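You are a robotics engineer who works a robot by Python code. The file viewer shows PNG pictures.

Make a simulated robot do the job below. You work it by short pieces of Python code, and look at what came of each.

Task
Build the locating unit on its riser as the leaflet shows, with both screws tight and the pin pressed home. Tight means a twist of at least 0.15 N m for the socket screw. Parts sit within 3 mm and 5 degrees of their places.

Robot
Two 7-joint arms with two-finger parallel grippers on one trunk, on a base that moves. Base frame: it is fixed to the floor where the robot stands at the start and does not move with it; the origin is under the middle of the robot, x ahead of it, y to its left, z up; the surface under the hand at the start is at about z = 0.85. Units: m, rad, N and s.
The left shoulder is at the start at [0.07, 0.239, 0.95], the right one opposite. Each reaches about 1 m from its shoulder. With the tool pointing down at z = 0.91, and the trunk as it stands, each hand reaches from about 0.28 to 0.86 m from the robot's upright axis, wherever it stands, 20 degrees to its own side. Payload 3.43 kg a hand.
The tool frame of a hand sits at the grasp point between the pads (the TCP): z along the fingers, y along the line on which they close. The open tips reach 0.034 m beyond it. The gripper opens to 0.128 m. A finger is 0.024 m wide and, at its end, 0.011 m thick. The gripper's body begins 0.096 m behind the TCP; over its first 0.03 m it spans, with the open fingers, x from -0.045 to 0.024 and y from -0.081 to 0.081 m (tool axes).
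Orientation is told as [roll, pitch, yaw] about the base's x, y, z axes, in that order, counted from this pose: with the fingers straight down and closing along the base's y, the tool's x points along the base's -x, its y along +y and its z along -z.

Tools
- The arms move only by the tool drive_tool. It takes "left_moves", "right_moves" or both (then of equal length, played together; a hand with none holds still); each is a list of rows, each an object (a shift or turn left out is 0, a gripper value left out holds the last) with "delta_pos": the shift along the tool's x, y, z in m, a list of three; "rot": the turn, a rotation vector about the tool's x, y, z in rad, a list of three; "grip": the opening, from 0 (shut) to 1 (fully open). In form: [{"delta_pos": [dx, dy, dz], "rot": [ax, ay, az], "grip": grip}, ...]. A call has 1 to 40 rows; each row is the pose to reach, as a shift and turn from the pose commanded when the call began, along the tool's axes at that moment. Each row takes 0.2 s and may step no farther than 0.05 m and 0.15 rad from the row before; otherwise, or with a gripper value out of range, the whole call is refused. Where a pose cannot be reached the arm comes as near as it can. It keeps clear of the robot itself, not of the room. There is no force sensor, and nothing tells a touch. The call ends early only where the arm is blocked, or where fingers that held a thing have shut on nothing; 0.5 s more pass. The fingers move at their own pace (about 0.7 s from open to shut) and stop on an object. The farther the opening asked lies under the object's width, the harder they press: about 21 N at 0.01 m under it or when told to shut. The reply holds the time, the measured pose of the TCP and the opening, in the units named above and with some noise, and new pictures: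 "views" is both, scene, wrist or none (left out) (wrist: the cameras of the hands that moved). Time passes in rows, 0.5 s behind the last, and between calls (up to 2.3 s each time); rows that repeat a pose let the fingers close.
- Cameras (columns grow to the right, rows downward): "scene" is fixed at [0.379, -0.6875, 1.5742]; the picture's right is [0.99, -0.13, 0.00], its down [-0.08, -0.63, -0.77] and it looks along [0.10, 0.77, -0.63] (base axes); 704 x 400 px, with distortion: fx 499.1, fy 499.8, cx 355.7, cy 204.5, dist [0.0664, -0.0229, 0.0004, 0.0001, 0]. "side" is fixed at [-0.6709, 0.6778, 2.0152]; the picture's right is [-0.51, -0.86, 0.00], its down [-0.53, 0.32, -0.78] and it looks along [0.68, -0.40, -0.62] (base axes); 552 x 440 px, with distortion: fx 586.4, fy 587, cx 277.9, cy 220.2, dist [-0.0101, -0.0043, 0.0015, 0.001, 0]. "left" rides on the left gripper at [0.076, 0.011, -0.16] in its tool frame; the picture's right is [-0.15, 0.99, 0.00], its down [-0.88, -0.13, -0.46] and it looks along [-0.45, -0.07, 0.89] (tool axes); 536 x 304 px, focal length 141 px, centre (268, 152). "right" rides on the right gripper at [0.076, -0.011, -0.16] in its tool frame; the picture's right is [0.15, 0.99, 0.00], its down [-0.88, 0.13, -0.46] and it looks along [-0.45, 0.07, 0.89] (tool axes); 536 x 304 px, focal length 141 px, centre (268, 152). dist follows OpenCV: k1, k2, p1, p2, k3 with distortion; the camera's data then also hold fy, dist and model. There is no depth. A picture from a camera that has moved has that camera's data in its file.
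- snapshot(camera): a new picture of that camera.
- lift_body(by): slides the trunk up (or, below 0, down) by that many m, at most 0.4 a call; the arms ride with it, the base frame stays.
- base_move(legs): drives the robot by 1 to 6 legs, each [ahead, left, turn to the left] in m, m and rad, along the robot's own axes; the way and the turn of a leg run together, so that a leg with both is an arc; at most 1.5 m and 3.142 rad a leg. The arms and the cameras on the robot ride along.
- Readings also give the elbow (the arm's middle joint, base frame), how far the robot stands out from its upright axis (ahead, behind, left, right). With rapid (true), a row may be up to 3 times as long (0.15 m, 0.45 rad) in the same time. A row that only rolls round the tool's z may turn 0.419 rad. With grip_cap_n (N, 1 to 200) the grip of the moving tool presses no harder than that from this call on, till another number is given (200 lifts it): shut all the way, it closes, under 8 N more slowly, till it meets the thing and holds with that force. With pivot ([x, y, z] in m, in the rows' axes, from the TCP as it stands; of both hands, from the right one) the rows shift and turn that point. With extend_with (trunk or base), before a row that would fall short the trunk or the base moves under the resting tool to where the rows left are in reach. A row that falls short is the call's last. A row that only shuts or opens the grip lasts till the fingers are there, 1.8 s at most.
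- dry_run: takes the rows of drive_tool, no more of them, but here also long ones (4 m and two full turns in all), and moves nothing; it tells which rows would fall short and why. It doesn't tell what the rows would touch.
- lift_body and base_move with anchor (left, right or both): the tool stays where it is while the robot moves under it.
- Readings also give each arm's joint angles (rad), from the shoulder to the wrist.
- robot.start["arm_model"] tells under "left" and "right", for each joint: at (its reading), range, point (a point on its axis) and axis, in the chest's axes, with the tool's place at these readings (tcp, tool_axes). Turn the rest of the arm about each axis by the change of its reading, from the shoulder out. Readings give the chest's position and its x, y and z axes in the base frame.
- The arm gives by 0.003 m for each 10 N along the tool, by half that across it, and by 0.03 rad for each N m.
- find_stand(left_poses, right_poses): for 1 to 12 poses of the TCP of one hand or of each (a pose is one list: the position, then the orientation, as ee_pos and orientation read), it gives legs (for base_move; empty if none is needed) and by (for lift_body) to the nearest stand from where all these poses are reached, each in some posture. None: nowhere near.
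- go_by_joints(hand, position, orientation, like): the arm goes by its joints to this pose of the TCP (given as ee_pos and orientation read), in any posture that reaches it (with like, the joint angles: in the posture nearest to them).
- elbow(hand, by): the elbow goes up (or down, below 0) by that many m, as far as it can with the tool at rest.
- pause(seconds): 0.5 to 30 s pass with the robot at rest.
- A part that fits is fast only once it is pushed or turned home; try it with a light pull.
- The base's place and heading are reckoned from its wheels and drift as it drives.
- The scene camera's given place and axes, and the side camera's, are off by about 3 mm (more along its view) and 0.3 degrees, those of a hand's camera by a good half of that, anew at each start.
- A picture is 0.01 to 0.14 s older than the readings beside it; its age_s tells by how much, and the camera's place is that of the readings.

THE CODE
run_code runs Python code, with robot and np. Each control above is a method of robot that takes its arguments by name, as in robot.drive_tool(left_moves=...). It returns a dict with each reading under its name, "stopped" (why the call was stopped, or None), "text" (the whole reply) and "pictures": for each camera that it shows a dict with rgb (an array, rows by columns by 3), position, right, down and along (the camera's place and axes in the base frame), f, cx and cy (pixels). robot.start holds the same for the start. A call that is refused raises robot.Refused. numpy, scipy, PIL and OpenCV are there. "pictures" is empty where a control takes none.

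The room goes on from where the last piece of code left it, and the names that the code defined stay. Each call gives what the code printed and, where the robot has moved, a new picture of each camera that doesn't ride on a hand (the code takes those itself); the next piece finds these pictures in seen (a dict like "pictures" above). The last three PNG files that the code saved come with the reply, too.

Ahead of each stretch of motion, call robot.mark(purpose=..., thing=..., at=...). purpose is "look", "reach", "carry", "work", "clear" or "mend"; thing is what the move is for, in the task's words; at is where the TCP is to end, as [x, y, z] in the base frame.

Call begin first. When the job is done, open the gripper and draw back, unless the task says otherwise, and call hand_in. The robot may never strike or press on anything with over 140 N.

Request:
begin()

```text
The code runs in /workdir/runs/start0.
clock: 0.0
left_ee_pos: [0.5778, 0.1921, 1.1377]
left_orientation: [0.0, 0.002, 0.001]
left_grip_width: 0.128
left_joint angles: [2.313, 0.468, -1.649, 1.244, -0.997, 2.011, -2.26]
left_elbow: [0.3609, 0.4047, 1.2152]
right_ee_pos: [0.4037, -0.1815, 1.2212]
right_orientation: [0.0, 0.004, -0.002]
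right_grip_width: 0.1283
right_joint angles: [2.681, 0.541, -1.758, 1.497, -0.618, 2.011, -2.053]
right_elbow: [0.2475, -0.4316, 1.2917]
trunk travel left (down, up): [-0.43, 0.51]
robot x, y, heading: [-0.0029, -0.0002, 0.001]
stands out: [0.637, 0.299, 0.481, 0.512]
chest position: [0.0032, -0.0014, 0.9493]
chest axes: [[1.0, 0.0, -0.0034], [0.0, 1.0, 0.0001], [0.0034, -0.0001, 1.0]]
at 0 s; pictures: scene, side
```

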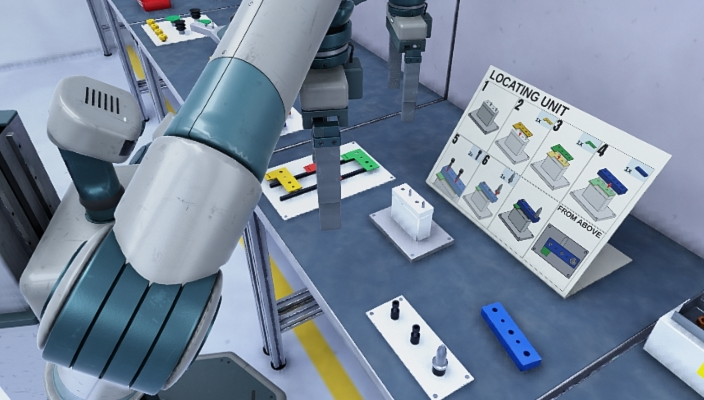

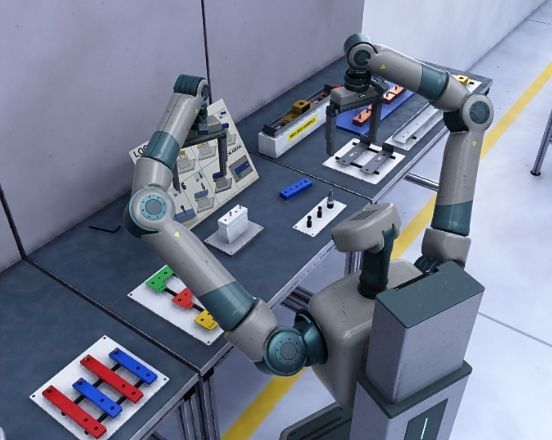

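```python
from PIL import Image
import cv2, os
print(robot.start.keys())
print(robot.start['text'])
P={}
for c in ['scene','side','left','right']:
    r=robot.snapshot(camera=c)
    P[c]=r['pictures'][c]
    print(c,{k:v for k,v in P[c].items() if k!='rgb'}, P[c]['rgb'].shape)
def save(img,name,box=None,s=1):
    if isinstance(img,dict): img=img['rgb']
    im=Image.fromarray(np.clip(img,0,255).astype(np.uint8))
    if box: im=im.crop(box)
    if s!=1: im=im.resize((int(im.width*s),int(im.height*s)),Image.BICUBIC)
    im.save(name)
save(P['scene'],'a.png',(410,50,690,310),4)
save(P['left'],'b.png',None,2.5)
save(P['right'],'c.png',None,2.5)
print(robot.start['arm_model'])
```

```text
dict_keys(['stopped', 'text', 'clock', 'left_ee_pos', 'left_orientation', 'left_grip_width', 'left_joint angles', 'left_elbow', 'right_ee_pos', 'right_orientation', 'right_grip_width', 'right_joint angles', 'right_elbow', 'trunk travel left (down, up)', 'robot x, y, heading', 'stands out', 'chest position', 'chest axes', 'pictures', 'arm_model'])
clock: 0.0
left_ee_pos: [0.5778, 0.1921, 1.1377]
left_orientation: [0.0, 0.002, 0.001]
left_grip_width: 0.128
left_joint angles: [2.313, 0.468, -1.649, 1.244, -0.997, 2.011, -2.26]
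left_elbow: [0.3609, 0.4047, 1.2152]
right_ee_pos: [0.4037, -0.1815, 1.2212]
right_orientation: [0.0, 0.004, -0.002]
right_grip_width: 0.1283
right_joint angles: [2.681, 0.541, -1.758, 1.497, -0.618, 2.011, -2.053]
right_elbow: [0.2475, -0.4316, 1.2917]
trunk travel left (down, up): [-0.43, 0.51]
robot x, y, heading: [-0.0029, -0.0002, 0.001]
stands out: [0.637, 0.299, 0.481, 0.512]
chest position: [0.0032, -0.0014, 0.9493]
chest axes: [[1.0, 0.0, -0.0034], [0.0, 1.0, 0.0001], [0.0034, -0.0001, 1.0]]
scene {'position': array([ 0.379 , -0.6875,  1.5742]), 'right': array([ 0.9917, -0.1285,  0.    ]), 'down': array([-0.0812, -0.6268, -0.7749]), 'along': array([ 0.0996,  0.7685, -0.632 ]), 'f': 499.1, 'cx': 355.7, 'cy': 204.5, 'fy': 499.8, 'dist': array([ 0.0664, -0.0229,  0.0004,  0.0001,  0.    ]), 'model': 'radial', 'age_s': 0.064} (400, 704, 3)
side {'position': array([-0.6709,  0.6778,  2.0152]), 'right': array([-0.5088, -0.8609,  0.    ]), 'down': array([-0.5336,  0.3154, -0.7848]), 'along': array([ 0.6756, -0.3993, -0.6198]), 'f': 586.4, 'cx': 277.9, 'cy': 220.2, 'fy': 587.0, 'dist': array([-0.0101, -0.0043,  0.0015,  0.001 ,  0.    ]), 'model': 'radial', 'age_s': 0.077} (440, 552, 3)
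left {'position': array([0.5031, 0.2029, 1.2978]), 'right': array([1.485e-01, 9.889e-01, 9.000e-04]), 'down': array([ 0.8811, -0.1327,  0.4539]), 'along': array([ 0.449 , -0.0665, -0.891 ]), 'f': 140.7, 'cx': 268.0, 'cy': 152.0, 'age_s': 0.044} (304, 536, 3)
right {'position': array([ 0.3277, -0.1923,  1.3798]), 'right': array([-1.459e-01,  9.893e-01,  7.000e-04]), 'down': array([0.881 , 0.1296, 0.4551]), 'along': array([ 0.45  ,  0.0671, -0.8905]), 'f': 140.7, 'cx': 268.0, 'cy': 152.0, 'age_s': 0.04} (304, 536, 3)
{'left': {'at': [2.31291, 0.46757, -1.64951, 1.24372, -0.99693, 2.00975, -2.26107], 'range': [[-1.15192, 2.96706], [-0.40143, 2.56563], [-2.56563, 2.56563], [0.03491, 2.51327], [-2.86234, 2.86234], [-2.00713, 2.00713], [-3.00197, 3.00197]], 'point': [[0.0667, 0.1633, 0.0006], [0.0667, 0.2395, 0.0006], [0.151, 0.2974, 0.0784], [0.3602, 0.4035, 0.2681], [0.4383, 0.3516, 0.3303], [0.5696, 0.1919, 0.4284], [0.5699, 0.1919, 0.3734]], 'axis': [[0.0, -1.0, 0.0001], [-0.6784, 0.0, 0.7347], [-0.6559, -0.4507, -0.6056], [0.6502, 0.0702, -0.7565], [-0.5739, 0.6979, -0.4285], [0.7711, 0.6367, 0.0043], [-0.0058, 0.0002, 1.0]], 'slides': [False, False, False, False, False, False, False], 'tcp': [0.571, 0.1918, 0.1924], 'tool_axes': [[-1.0, 0.0, -0.0058], [0.0, 1.0, -0.0002], [0.0058, -0.0002, -1.0]]}, 'right': {'at': [2.68065, 0.5407, -1.75737, 1.49697, -0.61837, 2.00992, -2.05251], 'range': [[-1.15192, 2.96706], [-0.40143, 2.56563], [-2.56563, 2.56563], [0.03491, 2.51327], [-2.86234, 2.86234], [-2.00713, 2.00713], [-3.00197, 3.00197]], 'point': [[0.0667, -0.1632, 0.0006], [0.0667, -0.2394, 0.0006], [0.1154, -0.3055, 0.0995], [0.2417, -0.4324, 0.3423], [0.298, -0.3648, 0.4125], [0.3933, -0.1812, 0.5103], [0.3937, -0.1812, 0.4553]], 'axis': [[0.0, -1.0, 0.0001], [0.8972, 0.0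, -0.4417], [0.3787, -0.5147, 0.7692], [-0.8394, 0.1591, 0.5197], [0.4168, 0.8022, 0.4275], [-0.8862, 0.4632, -0.0053], [0.0059, 0.0, -1.0]], 'slides': [False, False, False, False, False, False, False], 'tcp': [0.3947, -0.1812, 0.2743], 'tool_axes': [[-1.0, 0.0, -0.0059], [0.0, 1.0, 0.0], [0.0059, 0.0, -1.0]]}}
at 0 s; pictures: a.png, b.png, c.png
```

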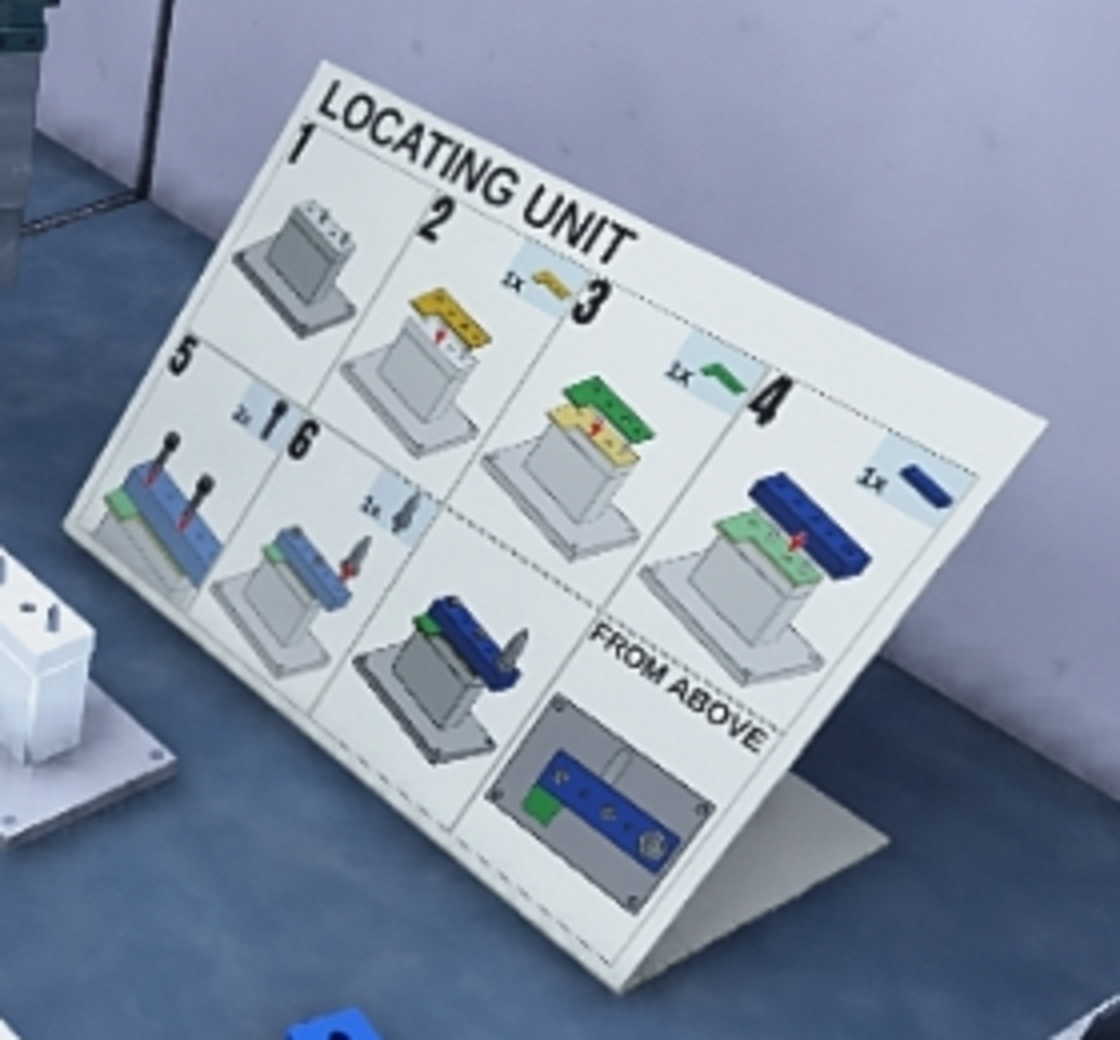

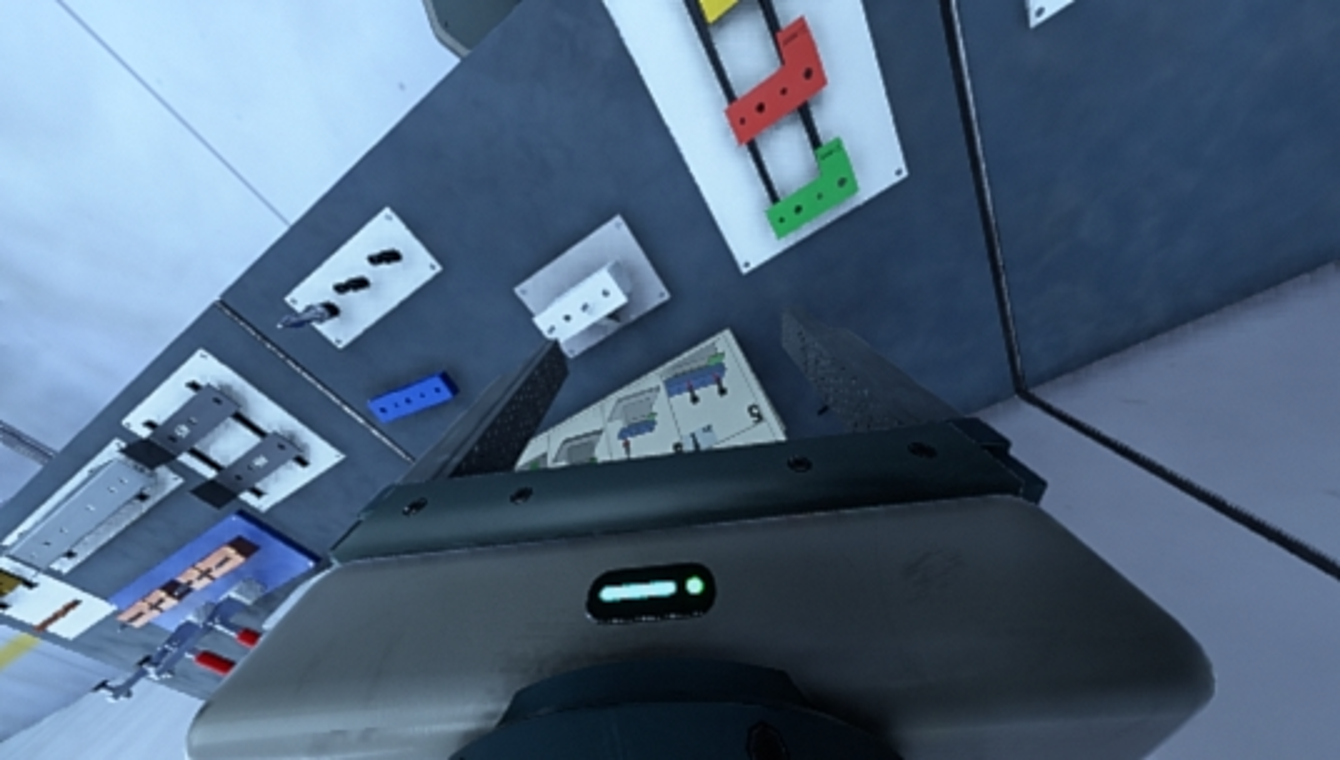

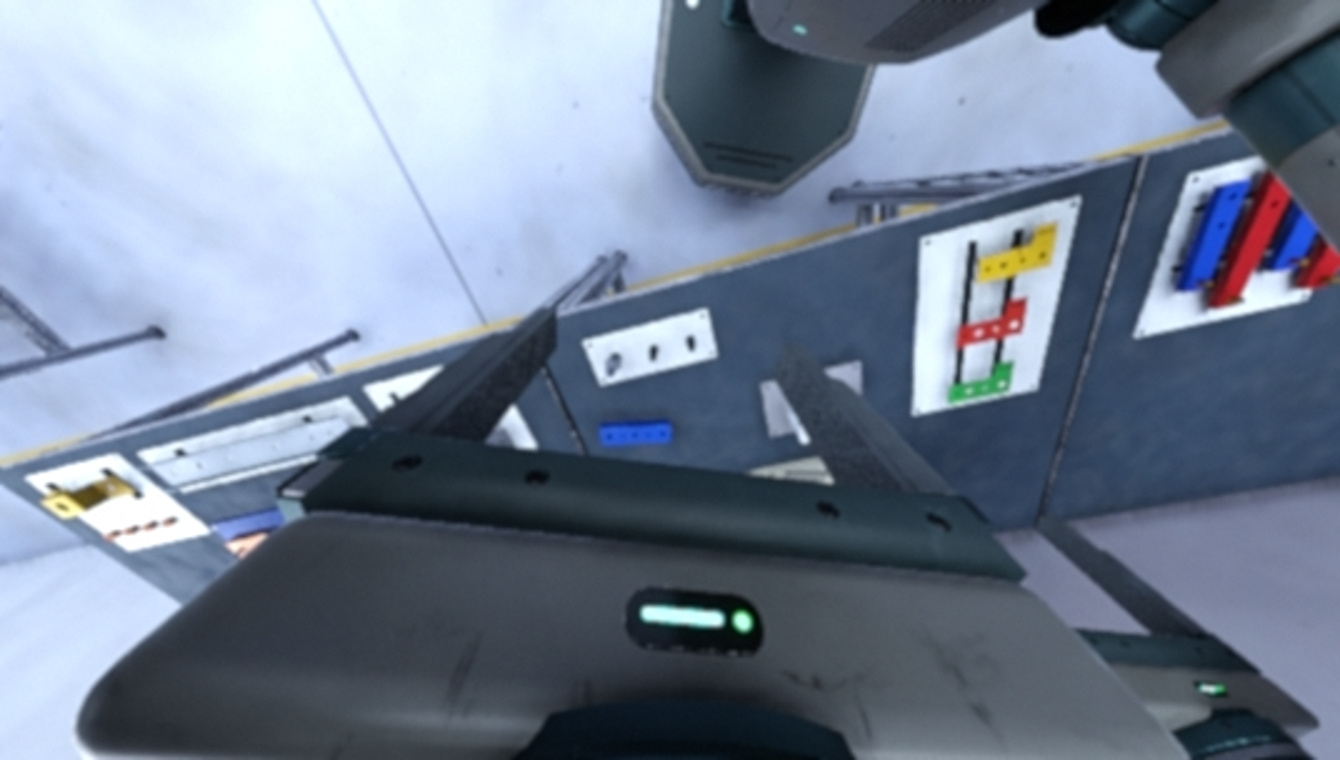

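```python
def avg(c,n=8):
    acc=None
    for i in range(n):
        p=robot.snapshot(camera=c)['pictures'][c]
        acc=p['rgb'].astype(float) if acc is None else acc+p['rgb']
    q=dict(p); q['rgb']=acc/n
    return q
for c in ['scene','side','left','right']: P[c]=avg(c,12)
P0=dict(P)
r=robot.snapshot(camera='left'); print(r['text'])
src=np.float32([[410+323/4,50+60/4],[410+1048/4,50+422/4],[410+620/4,50+993/4],[410+63/4,50+525/4]])-0.5
dst=np.float32([[0,0],[1400,0],[1400,1000],[0,1000]])
H=cv2.getPerspectiveTransform(src,dst)
w=cv2.warpPerspective(P['scene']['rgb'].astype(np.float32),H,(1400,1000),flags=cv2.INTER_LANCZOS4)
save(w,'a.png')
save(P['scene'],'b.png',(350,170,560,400),5)
save(P['scene'],'c.png',(250,120,410,230),8)
```

```text
taken
at 0 s; pictures: a.png, b.png, c.png
```

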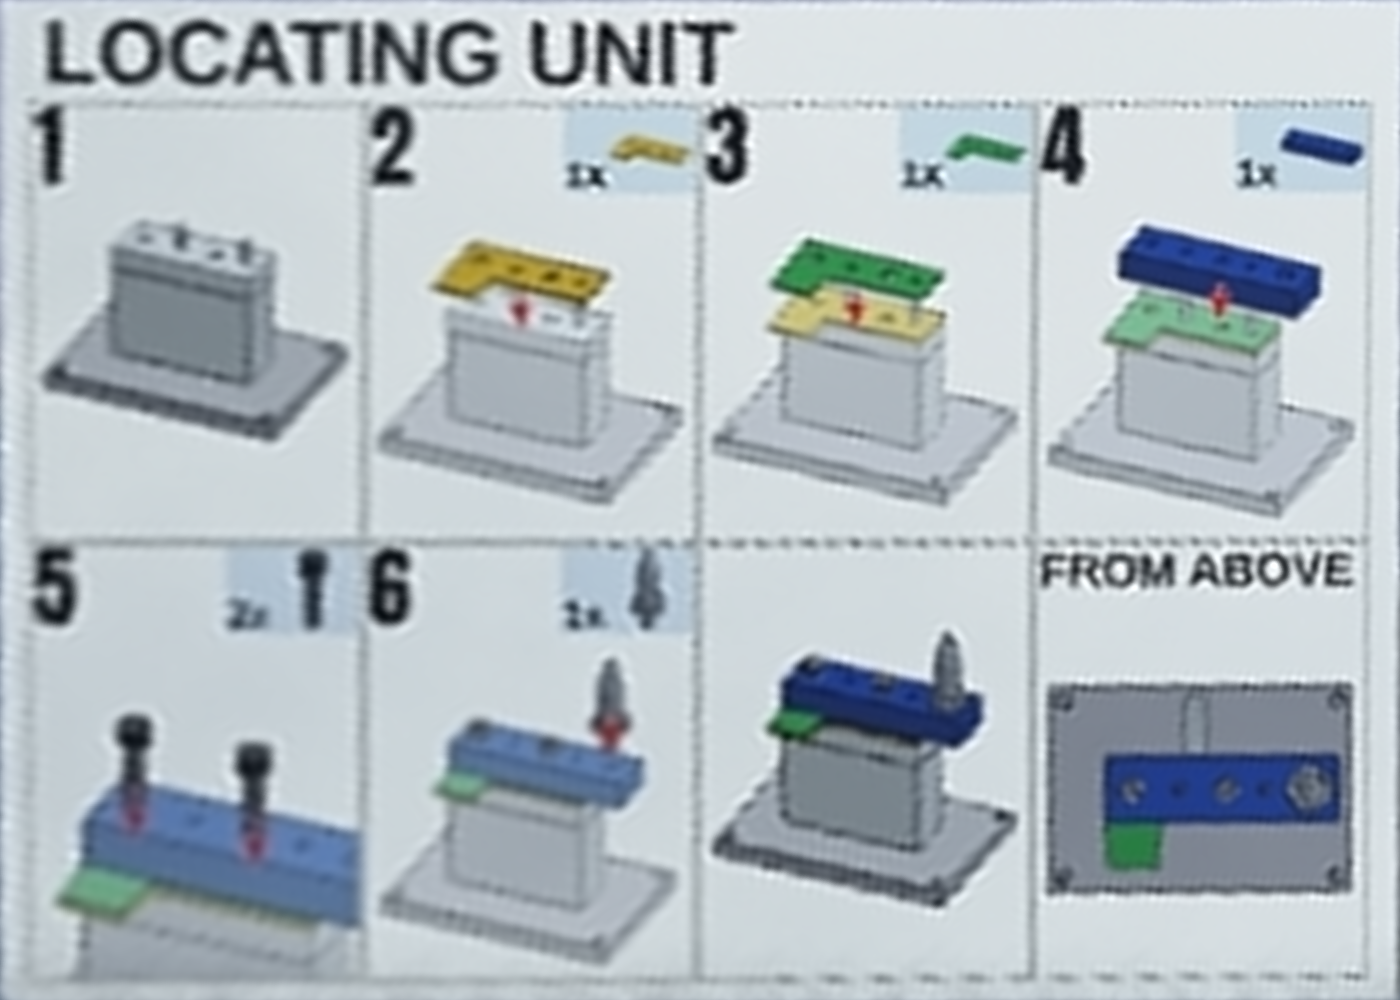

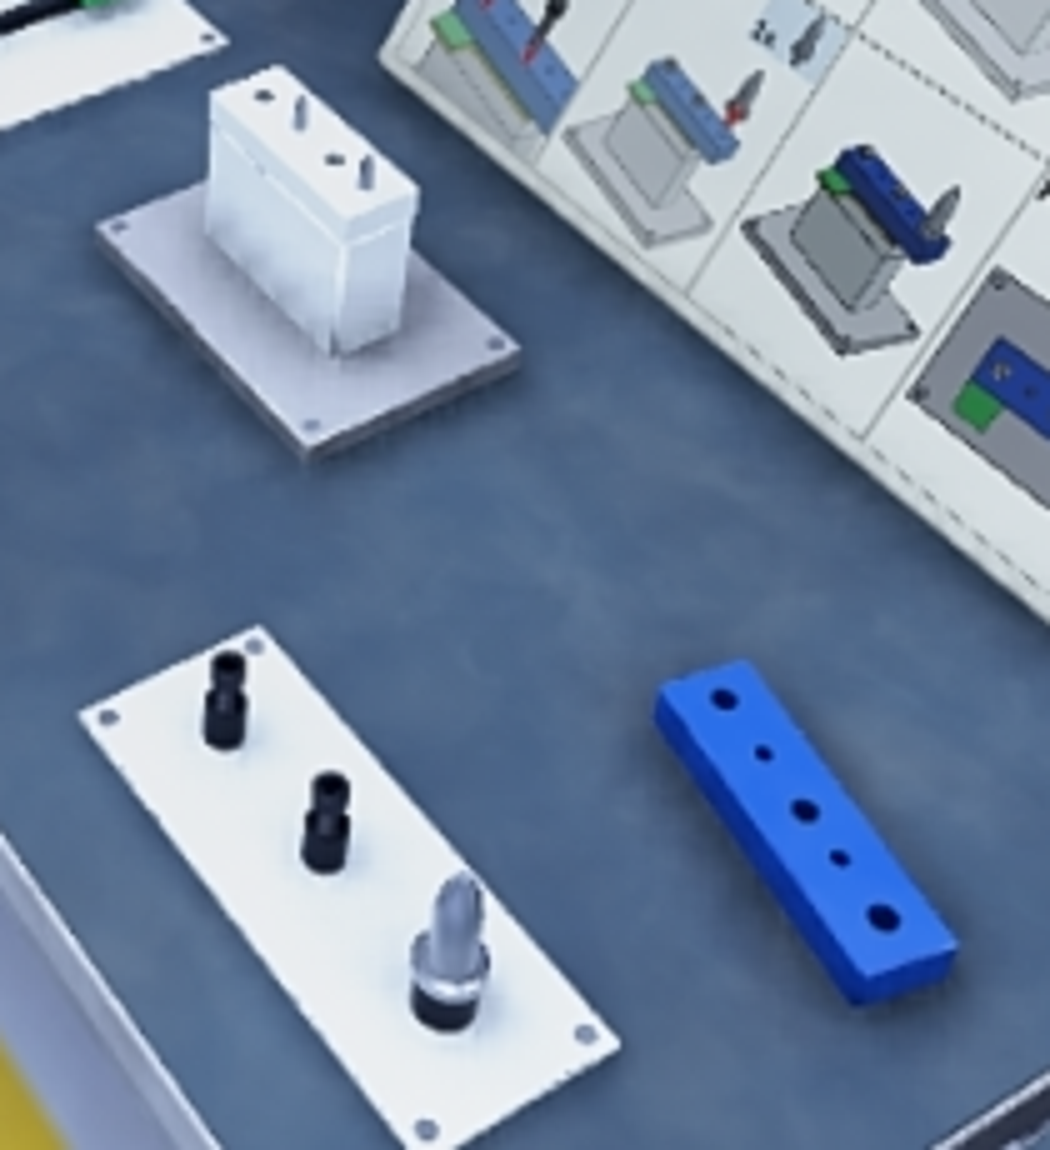

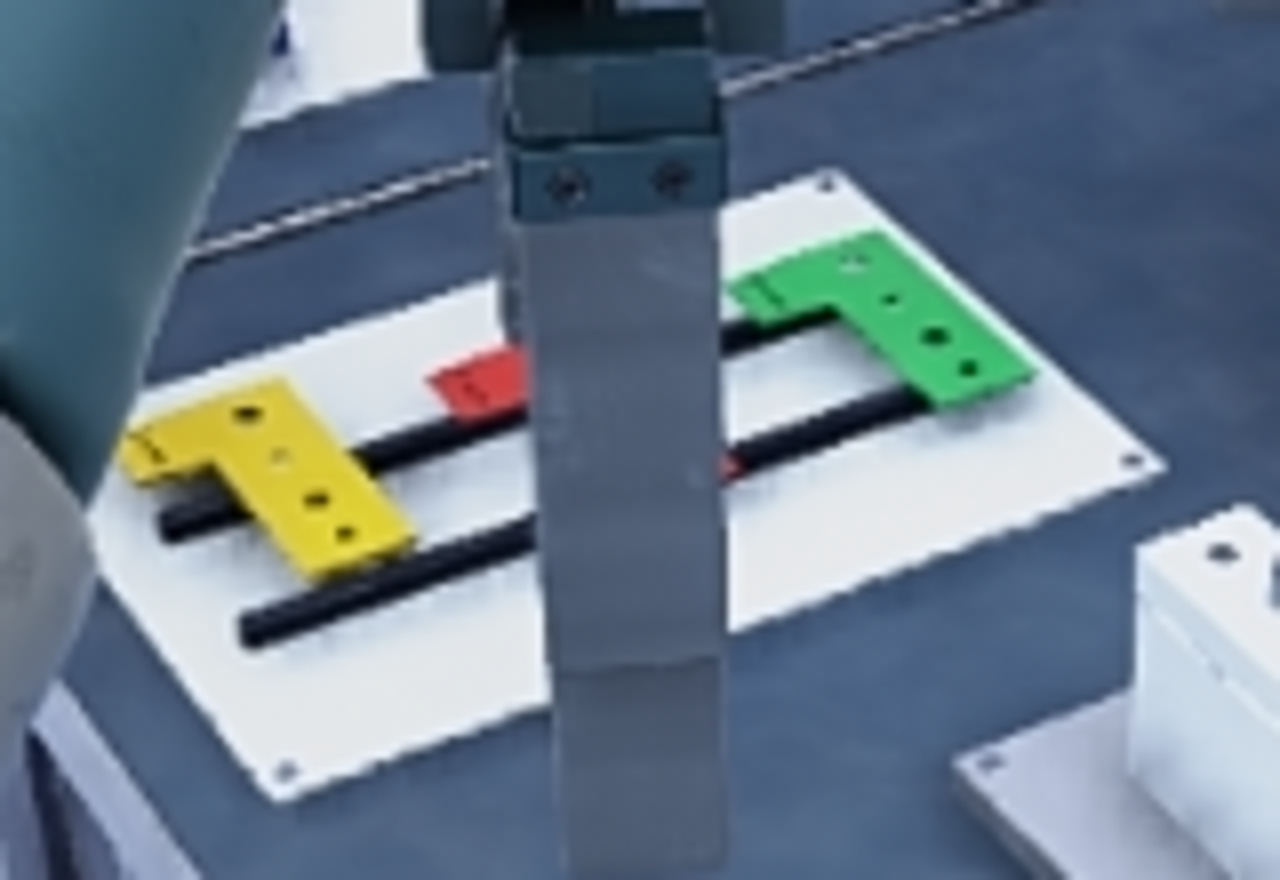

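```python
save(P['side'],'a.png',(70,160,370,360),5)
save(P['left'],'b.png',(190,0,380,180),7)
save(P['left'],'c.png',(100,70,200,180),10)
```

```text
at 0 s; pictures: a.png, b.png, c.png
```

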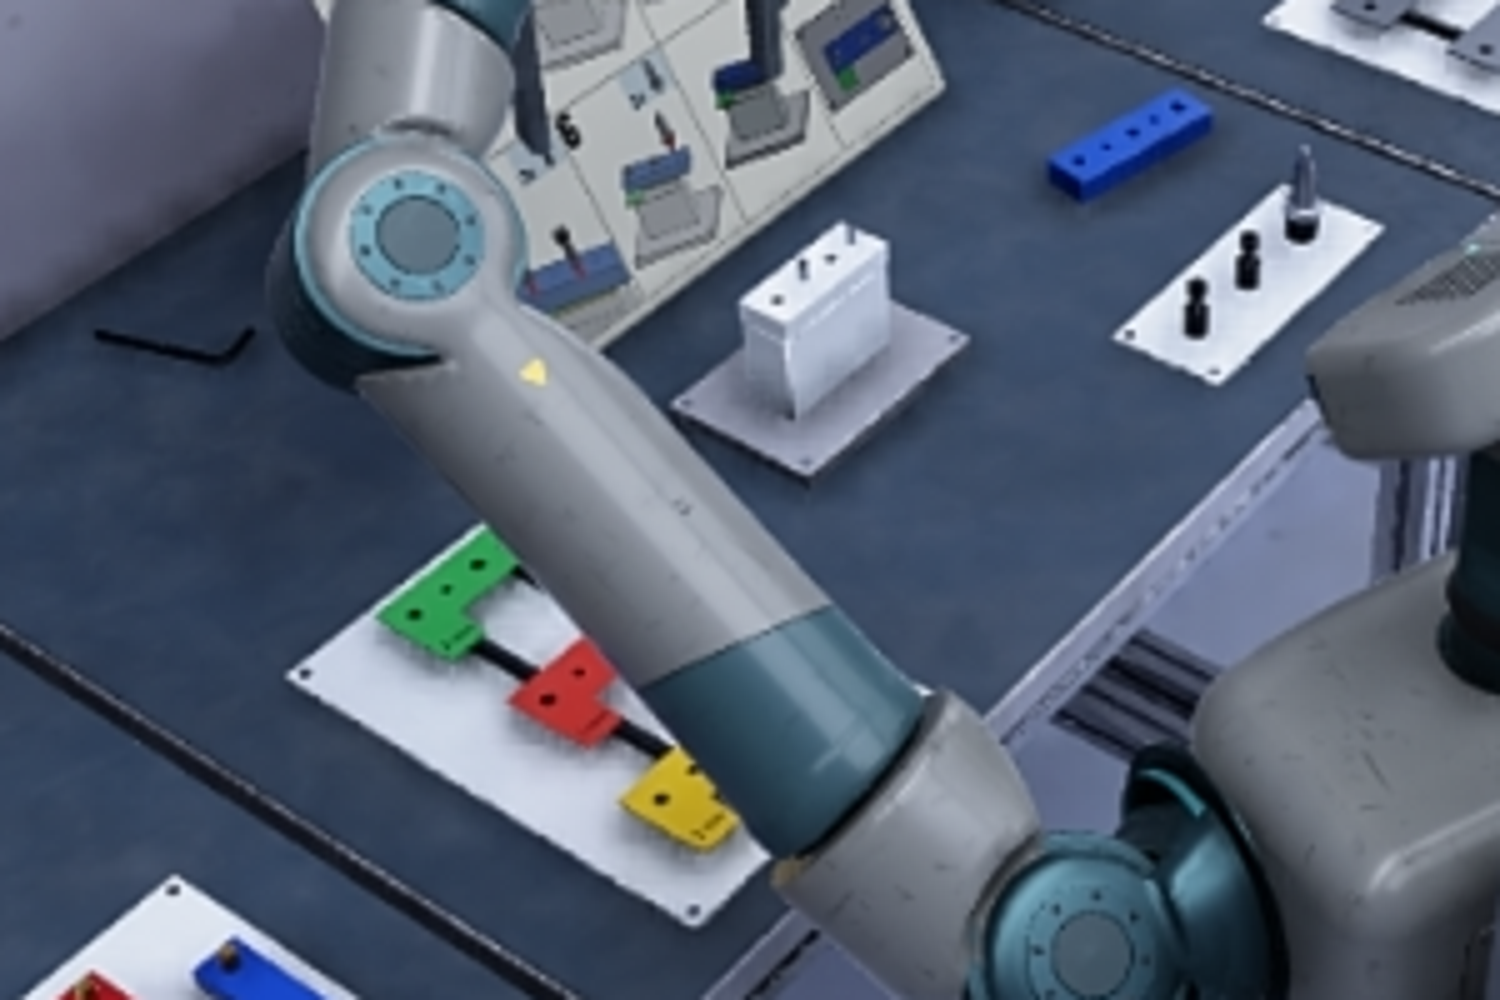

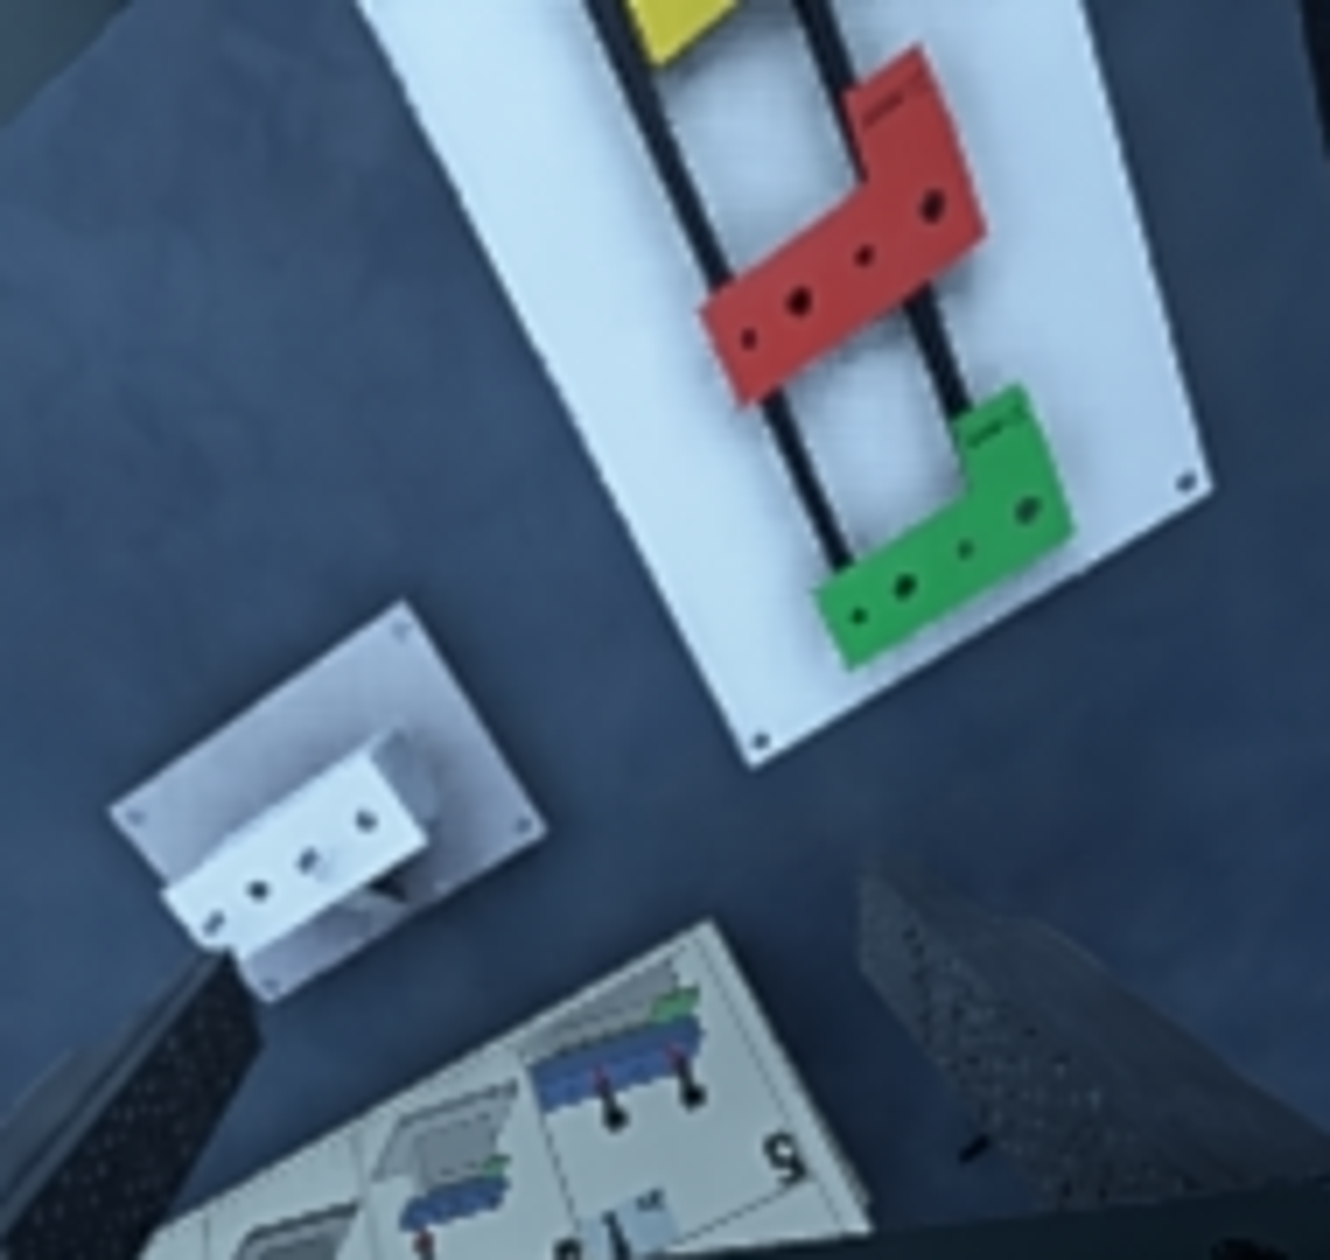

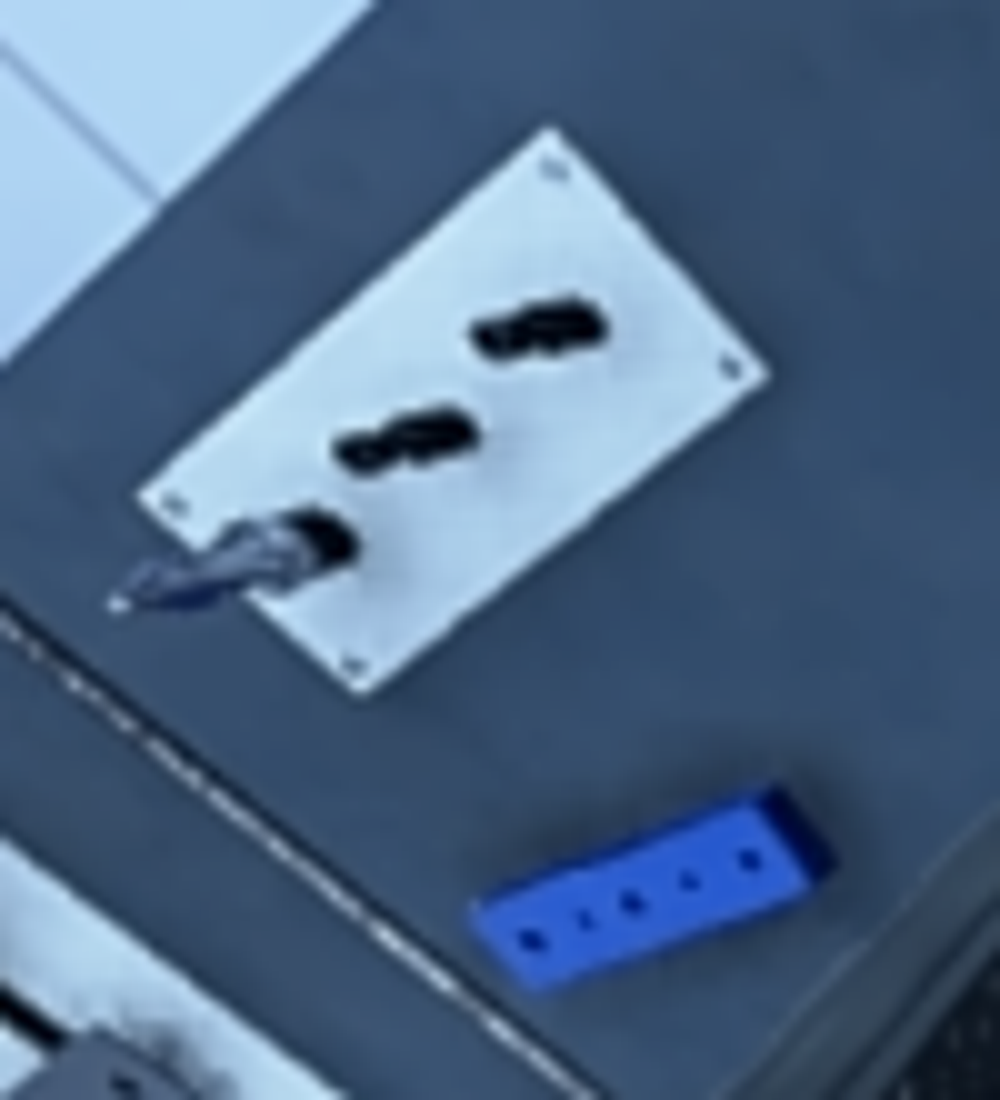

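```python
from scipy.spatial.transform import Rotation as Rot
from scipy.optimize import least_squares
from scipy import ndimage as ndi
np.set_printoptions(precision=4,suppress=True,linewidth=160)
for i in range(4):
    r=robot.snapshot(camera='left'); p=r['pictures']['left']; print(r.keys(),p['position'],p['right'],p['along'])
def camR(p):
    R=np.array([p['right'],p['down'],p['along']]).T
    u,s,vt=np.linalg.svd(R); return u@vt
def proj_raw(p,R,t,X):
    X=np.atleast_2d(X); c=(X-t)@R
    x=c[:,0]/c[:,2]; y=c[:,1]/c[:,2]
    if 'dist' in p:
        k1,k2,p1,p2,k3=p['dist']; r2=x*x+y*y; d=1+k1*r2+k2*r2*r2+k3*r2**3
        x,y=x*d+2*p1*x*y+p2*(r2+2*x*x), y*d+p1*(r2+2*y*y)+2*p2*x*y
    return np.stack([p['f']*x+p['cx'],p.get('fy',p['f'])*y+p['cy']],1)
def ray_raw(p,R,uv):
    K=np.array([[p['f'],0,p['cx']],[0,p.get('fy',p['f']),p['cy']],[0,0,1]])
    n=cv2.undistortPoints(np.array(uv,float).reshape(-1,1,2),K,np.array(p.get('dist',np.zeros(5)),float)).reshape(-1,2)
    d=np.c_[n,np.ones(len(n))]@R.T
    return d/np.linalg.norm(d,axis=1)[:,None]
def blob(p,uv,rad=2.5,sign=-1,ch=None):
    # gaussian blob + plane fit; uv in pixel-index coords
    g=p['rgb'].mean(2) if ch is None else p['rgb'][:,:,ch]
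    u,v=uv
    for it in range(2):
        ys,xs=np.mgrid[int(v-rad-1):int(v+rad+2),int(u-rad-1):int(u+rad+2)]
        m=((xs-u)**2+(ys-v)**2<=rad*rad)&(ys>=0)&(xs>=0)&(ys<g.shape[0])&(xs<g.shape[1])
        xs=xs[m];ys=ys[m];z=g[ys,xs]
        f=lambda q:q[3]+q[4]*np.exp(-((xs-q[0])**2+(ys-q[1])**2)/(2*q[2]**2))-z
        q0=[u,v,rad/2.5,z.max() if sign<0 else z.min(),sign*np.ptp(z)]
        s=least_squares(f,q0,loss='soft_l1',f_scale=8,bounds=([u-1.5,v-1.5,.3,-500,-900],[u+1.5,v+1.5,rad,900,900]))
        u,v=s.x[:2]
    return np.array([u,v])
def z2(x,y,box,s): return np.array([box[0]+x/s-0.5,box[1]+y/s-0.5])
raw={}
b=(350,170);s=5
raw['scene']={k:z2(*v,b,s) for k,v in dict(rb_fl=(119,227),rb_fr=(311,425),rb_br=(496,343),h1=(263,95),h2=(334,159),sp_bl=(254,646),sp_fl=(108,717),sp_br=(585,1033),sp_fr=(426,1129),B1=(724,699),B2=(763,753),B3=(804,810),B4=(839,858),B5=(883,917)).items()}
b=(250,120);s=8
raw['scene'].update({k:z2(*v,b,s) for k,v in dict(tr_bl=(826,185),tr_br=(1132,461),tr_fr=(286,770),Y1=(247,413),Y3=(316,499),Y4=(345,533),G2=(891,299),G3=(934,336),G4=(968,368)).items()})
b=(70,160);s=5
raw['side']={k:z2(*v,b,s) for k,v in dict(rb_bl=(686,403),rb_fl=(805,461),rb_fr=(953,340),h1=(777,300),h2=(830,259),sp_bl=(1129,334),sp_fl=(1213,371),B1=(1079,161),B2=(1106,147),B3=(1132,132),B4=(1154,120),B5=(1178,107),tr_bl=(304,673),tr_fl=(692,911),G1=(414,614),G2=(447,589),G3=(478,564),R1=(547,699),R2=(579,672),Y1=(661,799)).items()}
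b=(190,0);s=7
raw['left']={k:z2(*v,b,s) for k,v in dict(rb_fl=(401,627),rb_fr=(135,817),rb_bl=(523,825),rb_br=(270,985),h1=(366,820),h2=(258,889),tr_bl=(1186,482),tr_br=(760,740),G1=(1027,510),G2=(965,549),G3=(905,586),G4=(858,615),R1=(932,205),R2=(864,255),R3=(798,301),R4=(748,338)).items()}
b=(100,70);s=10
raw['left'].update({k:z2(*v,b,s) for k,v in dict(sp_fl=(555,168),sp_bl=(730,367),sp_fr=(174,503),sp_br=(354,665),B1=(750,860),B2=(689,881),B3=(631,903),B4=(586,920),B5=(532,940)).items()})
b=(0,0);s=2.5
raw['right']={k:z2(*v,b,s) for k,v in dict(tr_fr=(926,242),tr_fl=(1075,204)).items()}
save(P['right'],'a.png',(225,70,440,190),7)
ob={c:{k:blob(P[c],v,2.2 if c!='scene' else 2.8) for k,v in raw[c].items()} for c in raw}
for c in ob:
    print(c,{k:tuple(np.round(ob[c][k]-raw[c][k],2)) for k in ob[c] if np.abs(ob[c][k]-raw[c][k]).max()>.3})
def tri(rays):
    A=np.zeros((3,3));bb=np.zeros(3)
    for t,d in rays:
        M=np.eye(3)-np.outer(d,d);A+=M;bb+=M@t
    X=np.linalg.solve(A,bb)
    return X,[np.linalg.norm(np.cross(X-t,d)) for t,d in rays]
X0={}
for k in sorted(set().union(*[set(o) for o in ob.values()])):
    rs=[(P[c]['position'],ray_raw(P[c],camR(P[c]),ob[c][k])[0]) for c in ob if k in ob[c]]
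    if len(rs)>1:
        X,e=tri(rs);X0[k]=X;print(k,X,np.array(e)*1000)
```

```text
dict_keys(['stopped', 'text', 'taken', 'pictures']) [0.5031 0.2029 1.2978] [0.1485 0.9889 0.0009] [ 0.449  -0.0665 -0.891 ]
dict_keys(['stopped', 'text', 'taken', 'pictures']) [0.5031 0.2029 1.2978] [0.1485 0.9889 0.0009] [ 0.449  -0.0665 -0.891 ]
dict_keys(['stopped', 'text', 'taken', 'pictures']) [0.5031 0.2029 1.2978] [0.1485 0.9889 0.0009] [ 0.449  -0.0665 -0.891 ]
dict_keys(['stopped', 'text', 'taken', 'pictures']) [0.5031 0.2029 1.2978] [0.1485 0.9889 0.0009] [ 0.449  -0.0665 -0.891 ]
scene {'B3': (np.float64(0.33), np.float64(0.26)), 'tr_bl': (np.float64(0.29), np.float64(-3.0)), 'tr_br': (np.float64(0.38), np.float64(-0.01)), 'Y3': (np.float64(0.45), np.float64(0.09)), 'G2': (np.float64(-0.31), np.float64(-0.16))}
side {'rb_fr': (np.float64(0.31), np.float64(-0.14)), 'sp_fl': (np.float64(0.4), np.float64(-0.09)), 'B3': (np.float64(0.38), np.float64(0.16)), 'tr_fl': (np.float64(0.33), np.float64(0.07))}
left {'rb_fl': (np.float64(0.01), np.float64(0.56)), 'sp_fr': (np.float64(0.07), np.float64(0.34))}
right {'tr_fr': (np.float64(0.47), np.float64(0.02))}
B1 [ 0.6901 -0.1546  0.872 ] [3.8307 3.6878 6.8748]
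B2 [ 0.695  -0.1787  0.8722] [4.0024 3.6372 7.0831]
B3 [ 0.7003 -0.2035  0.8719] [4.1948 3.5118 6.8757]
B4 [ 0.7045 -0.2229  0.8725] [3.9945 3.9045 7.2598]
B5 [ 0.7098 -0.2457  0.8722] [3.9875 3.6384 7.1572]
G1 [0.5113 0.3831 0.8738] [0.2638 0.2638]
G2 [0.5244 0.3603 0.8694] [3.1101 1.059  3.6222]
G3 [0.535  0.3375 0.869 ] [4.1818 1.1556 4.6991]
G4 [0.5433 0.3227 0.8644] [3.8622 3.8622]
R1 [0.4155 0.3454 0.8721] [1.2575 1.2575]
R2 [0.4255 0.3227 0.8721] [1.1289 1.1289]
Y1 [0.3245 0.321  0.8673] [1.0448 1.0448]
h1 [0.5787 0.1223 0.9417] [3.5309 2.7128 5.2168]
h2 [0.5982 0.0767 0.9414] [3.2873 3.0109 5.3906]
rb_bl [0.6001 0.1766 0.8723] [0.0981 0.0981]
rb_br [0.6649 0.0446 0.8596] [4.2208 4.2208]
rb_fl [0.5214 0.1371 0.865 ] [3.7524 2.7542 5.3555]
rb_fr [0.5781 0.0053 0.864 ] [3.9832 3.4085 6.0523]
sp_bl [ 0.5343 -0.0969  0.856 ] [4.3251 3.1265 6.2095]
sp_br [ 0.6069 -0.2642  0.8538] [5.1172 5.1172]
sp_fl [ 0.4759 -0.122   0.857 ] [4.2981 3.9002 6.7447]
sp_fr [ 0.5486 -0.2891  0.8535] [5.2577 5.2577]
tr_bl [0.5144 0.4485 0.8617] [5.2481 2.5175 3.0462]
tr_br [0.5885 0.2837 0.8523] [4.4737 4.4737]
tr_fl [0.2529 0.3358 0.8601] [0.0666 0.0666]
tr_fr [0.3288 0.1729 0.8494] [3.511 3.511]
at 0 s; pictures: a.png
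```

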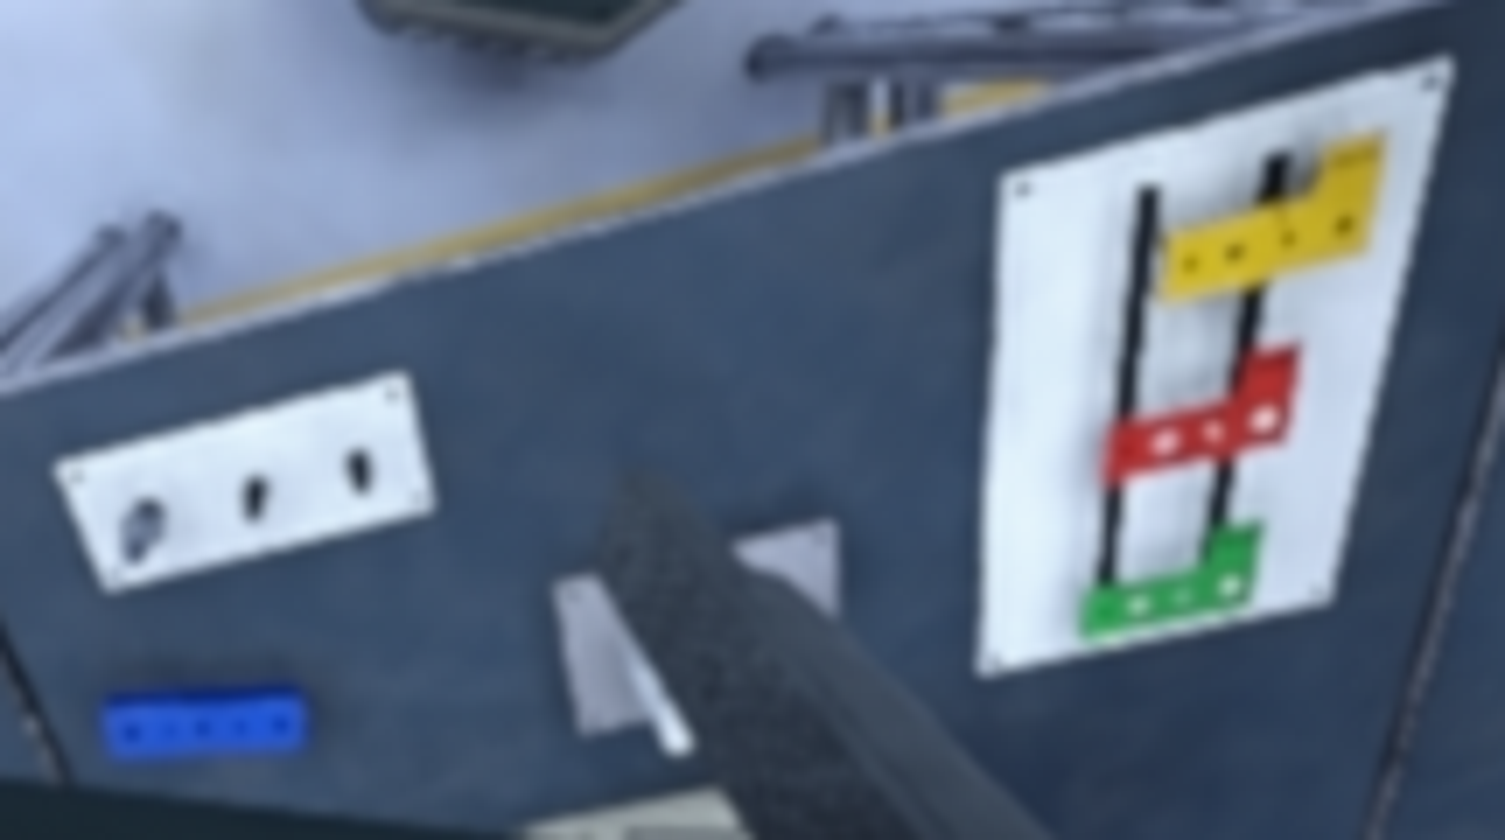

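```python
b=(225,70);s=7
raw['right'].update({k:z2(*v,b,s) for k,v in dict(tr_fr=(1022,189),tr_fl=(1430,82),Y1=(1344,225),Y3=(1235,252),Y4=(1190,263),B1=(281,724),B3=(203,728),B5=(132,732),sp_fl=(393,394),sp_fr=(77,476)).items()})
ob['right']={k:blob(P['right'],v,1.8) for k,v in raw['right'].items()}
for k,v in dict(R1=(1264,419),R3=(1165,441),G1=(1229,586),G3=(1140,604)).items(): ob['right'][k]=blob(P['right'],z2(*v,b,s),2.5,sign=1)
ob['scene']['tr_bl']=raw['scene']['tr_bl']
print({k:ob['right'][k]-raw['right'][k] for k in raw['right']})
cor={c:np.zeros(6) for c in ['scene','side','left','right']}
def cpose(p,c,q=None):
    q=cor[c] if q is None else q
    R=camR(p); return R@Rot.from_rotvec(q[:3]).as_matrix(), p['position']+R@q[3:]
def proj(p,c,X,q=None):
    R,t=cpose(p,c,q); return proj_raw(p,R,t,X)-0.5
def ray(p,c,uv):
    R,t=cpose(p,c); return t,ray_raw(p,R,np.array(uv)+0.5)[0]
def onz(p,c,uv,z):
    t,d=ray(p,c,uv); return t+d*(z-t[2])/d[2]
names=[k for k in sorted(set().union(*[set(o) for o in ob.values()])) if sum(k in ob[c] for c in ob)>1]
for k in names:
    if k not in X0: X0[k]=tri([ray(P[c],c,ob[c][k]) for c in ob if k in ob[c]])[0]
cams=list(cor)
def res(x):
    X=dict(zip(names,x[24:].reshape(-1,3)));r=[]
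    for i,c in enumerate(cams):
        q=x[6*i:6*i+6];ks=[k for k in ob[c] if k in X]
        r+=list(((proj(P0[c],c,np.array([X[k] for k in ks]),q)-np.array([ob[c][k] for k in ks]))/0.15).ravel())
        f=1 if i<2 else .6
        r+=list(q[:3]/(0.005*f))+list(q[3:]/(np.array([.003,.003,.006])*f))
    for g in ['rb','sp','tr','B','G','R','h']:
        z=np.array([X[k][2] for k in names if k.startswith(g)]); r+=list((z-z.mean())/0.0002)
    return np.array(r)
s_=least_squares(res,np.r_[np.zeros(24),np.array([X0[k] for k in names]).ravel()],loss='soft_l1',x_scale=0.001)
for i,c in enumerate(cams): cor[c]=s_.x[6*i:6*i+6]; print(c,cor[c])
XW=dict(zip(names,s_.x[24:].reshape(-1,3)))
print(np.std(s_.fun))
for k in names: print(k,XW[k],[np.round(np.linalg.norm(proj(P0[c],c,XW[k])[0]-ob[c][k]),2).item() for c in cams if k in ob[c]])
def ang(a,b): d=b-a; return np.degrees(np.arctan2(d[1],d[0])),np.linalg.norm(d)
for a,b in [('rb_fl','rb_fr'),('rb_bl','rb_br'),('rb_fl','rb_bl'),('h1','h2'),('B1','B2'),('B1','B3'),('B1','B4'),('B1','B5'),('G1','G2'),('G1','G3'),('G1','G4'),('Y1','Y3'),('Y1','Y4'),('sp_fl','sp_fr'),('tr_fl','tr_bl')]: print(a,b,ang(XW[a],XW[b]))
```

```text
{'tr_fr': array([0.0206, 0.0188]), 'tr_fl': array([ 0.251 , -0.0169]), 'Y1': array([0.0599, 0.0046]), 'Y3': array([-0.0066,  0.1498]), 'Y4': array([0.1563, 0.1343]), 'B1': array([0.0096, 0.2014]), 'B3': array([0.017 , 0.1016]), 'B5': array([-0.0489,  0.2201]), 'sp_fl': array([-0.1432, -0.1589]), 'sp_fr': array([-0.0112,  0.0726])}
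scene [ 0.0019 -0.0028  0.002  -0.0022 -0.0012 -0.0017]
side [-0.0004 -0.0024  0.0022 -0.0015  0.0023  0.0006]
left [-0.0049  0.0021 -0.0037 -0.0006  0.0012 -0.0008]
right [ 0.      0.0005  0.0001 -0.0002 -0.0003  0.0018]
0.6320716486395552
B1 [ 0.6913 -0.1512  0.8708] [0.06, 0.03, 0.05, 0.17]
B2 [ 0.6965 -0.1754  0.8709] [0.03, 0.1, 0.15]
B3 [ 0.7018 -0.1999  0.8708] [0.08, 0.27, 0.04, 0.25]
B4 [ 0.7061 -0.2195  0.8709] [0.05, 0.11, 0.07]
B5 [ 0.7113 -0.2427  0.8708] [0.02, 0.21, 0.09, 0.13]
G1 [0.515  0.3871 0.8675] [0.03, 0.03, 0.06]
G2 [0.5247 0.3645 0.8675] [0.5, 0.04, 0.19]
G3 [0.535  0.3415 0.8674] [0.14, 0.08, 0.12, 0.14]
G4 [0.5429 0.3232 0.8674] [0.09, 0.05]
R1 [0.4179 0.3486 0.8661] [0.05, 0.07, 0.1]
R2 [0.4281 0.3257 0.8661] [0.03, 0.03]
R3 [0.4379 0.303  0.8661] [0.11, 0.23]
Y1 [0.3204 0.3269 0.868 ] [0.14, 0.02, 0.13]
Y3 [0.3408 0.2851 0.8642] [0.08, 0.14]
Y4 [0.3481 0.2629 0.8674] [0.06, 0.09]
h1 [0.5789 0.1256 0.9408] [0.07, 0.08, 0.04]
h2 [0.5985 0.0799 0.9407] [0.09, 0.05, 0.06]
rb_bl [0.6074 0.178  0.8626] [0.23, 0.39]
rb_br [0.6651 0.0462 0.8626] [0.16, 0.17]
rb_fl [0.5217 0.1405 0.8628] [0.24, 0.29, 0.12]
rb_fr [0.5788 0.0088 0.8627] [0.04, 0.35, 0.14]
sp_bl [ 0.535  -0.094   0.8549] [0.05, 0.21, 0.03]
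sp_br [ 0.6082 -0.2625  0.8551] [0.04, 0.14]
sp_fl [ 0.4763 -0.1193  0.855 ] [0.02, 0.26, 0.07, 0.2]
sp_fr [ 0.5499 -0.2879  0.855 ] [0.02, 0.03, 0.08]
tr_bl [0.5146 0.4528 0.8556] [0.08, 0.07, 0.06]
tr_br [0.5884 0.2844 0.8555] [0.15, 0.2]
tr_fl [0.2543 0.3404 0.8556] [0.03, 0.03]
tr_fr [0.328  0.1707 0.8556] [0.07, 0.12]
rb_fl rb_fr (np.float64(-66.55157300376652), np.float64(0.14362024083792227))
rb_bl rb_br (np.float64(-66.38325740326357), np.float64(0.1438803018721017))
rb_fl rb_bl (np.float64(23.602712188604258), np.float64(0.09356706194584546))
h1 h2 (np.float64(-66.84276162757328), np.float64(0.04966258151600541))
B1 B2 (np.float64(-78.09176996339244), np.float64(0.024782969343951338))
B1 B3 (np.float64(-77.93219650715213), np.float64(0.04980216454334184))
B1 B4 (np.float64(-77.84069972579842), np.float64(0.06989990083083546))
B1 B5 (np.float64(-77.69363377884925), np.float64(0.093630771358562))
G1 G2 (np.float64(-66.73589722768094), np.float64(0.024598491384499287))
G1 G3 (np.float64(-66.29128932261794), np.float64(0.04982982813215332))
G1 G4 (np.float64(-66.41260525234773), np.float64(0.0697462709035159))
Y1 Y3 (np.float64(-63.96519381545933), np.float64(0.04671131618369478))
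Y1 Y4 (np.float64(-66.59785191559295), np.float64(0.06979866437120841))
sp_fl sp_fr (np.float64(-66.42865220868082), np.float64(0.18386300327378272))
tr_fl tr_bl (np.float64(23.362587955290625), np.float64(0.28345622593964154))
at 0 s; pictures: none, as the robot has not moved
```

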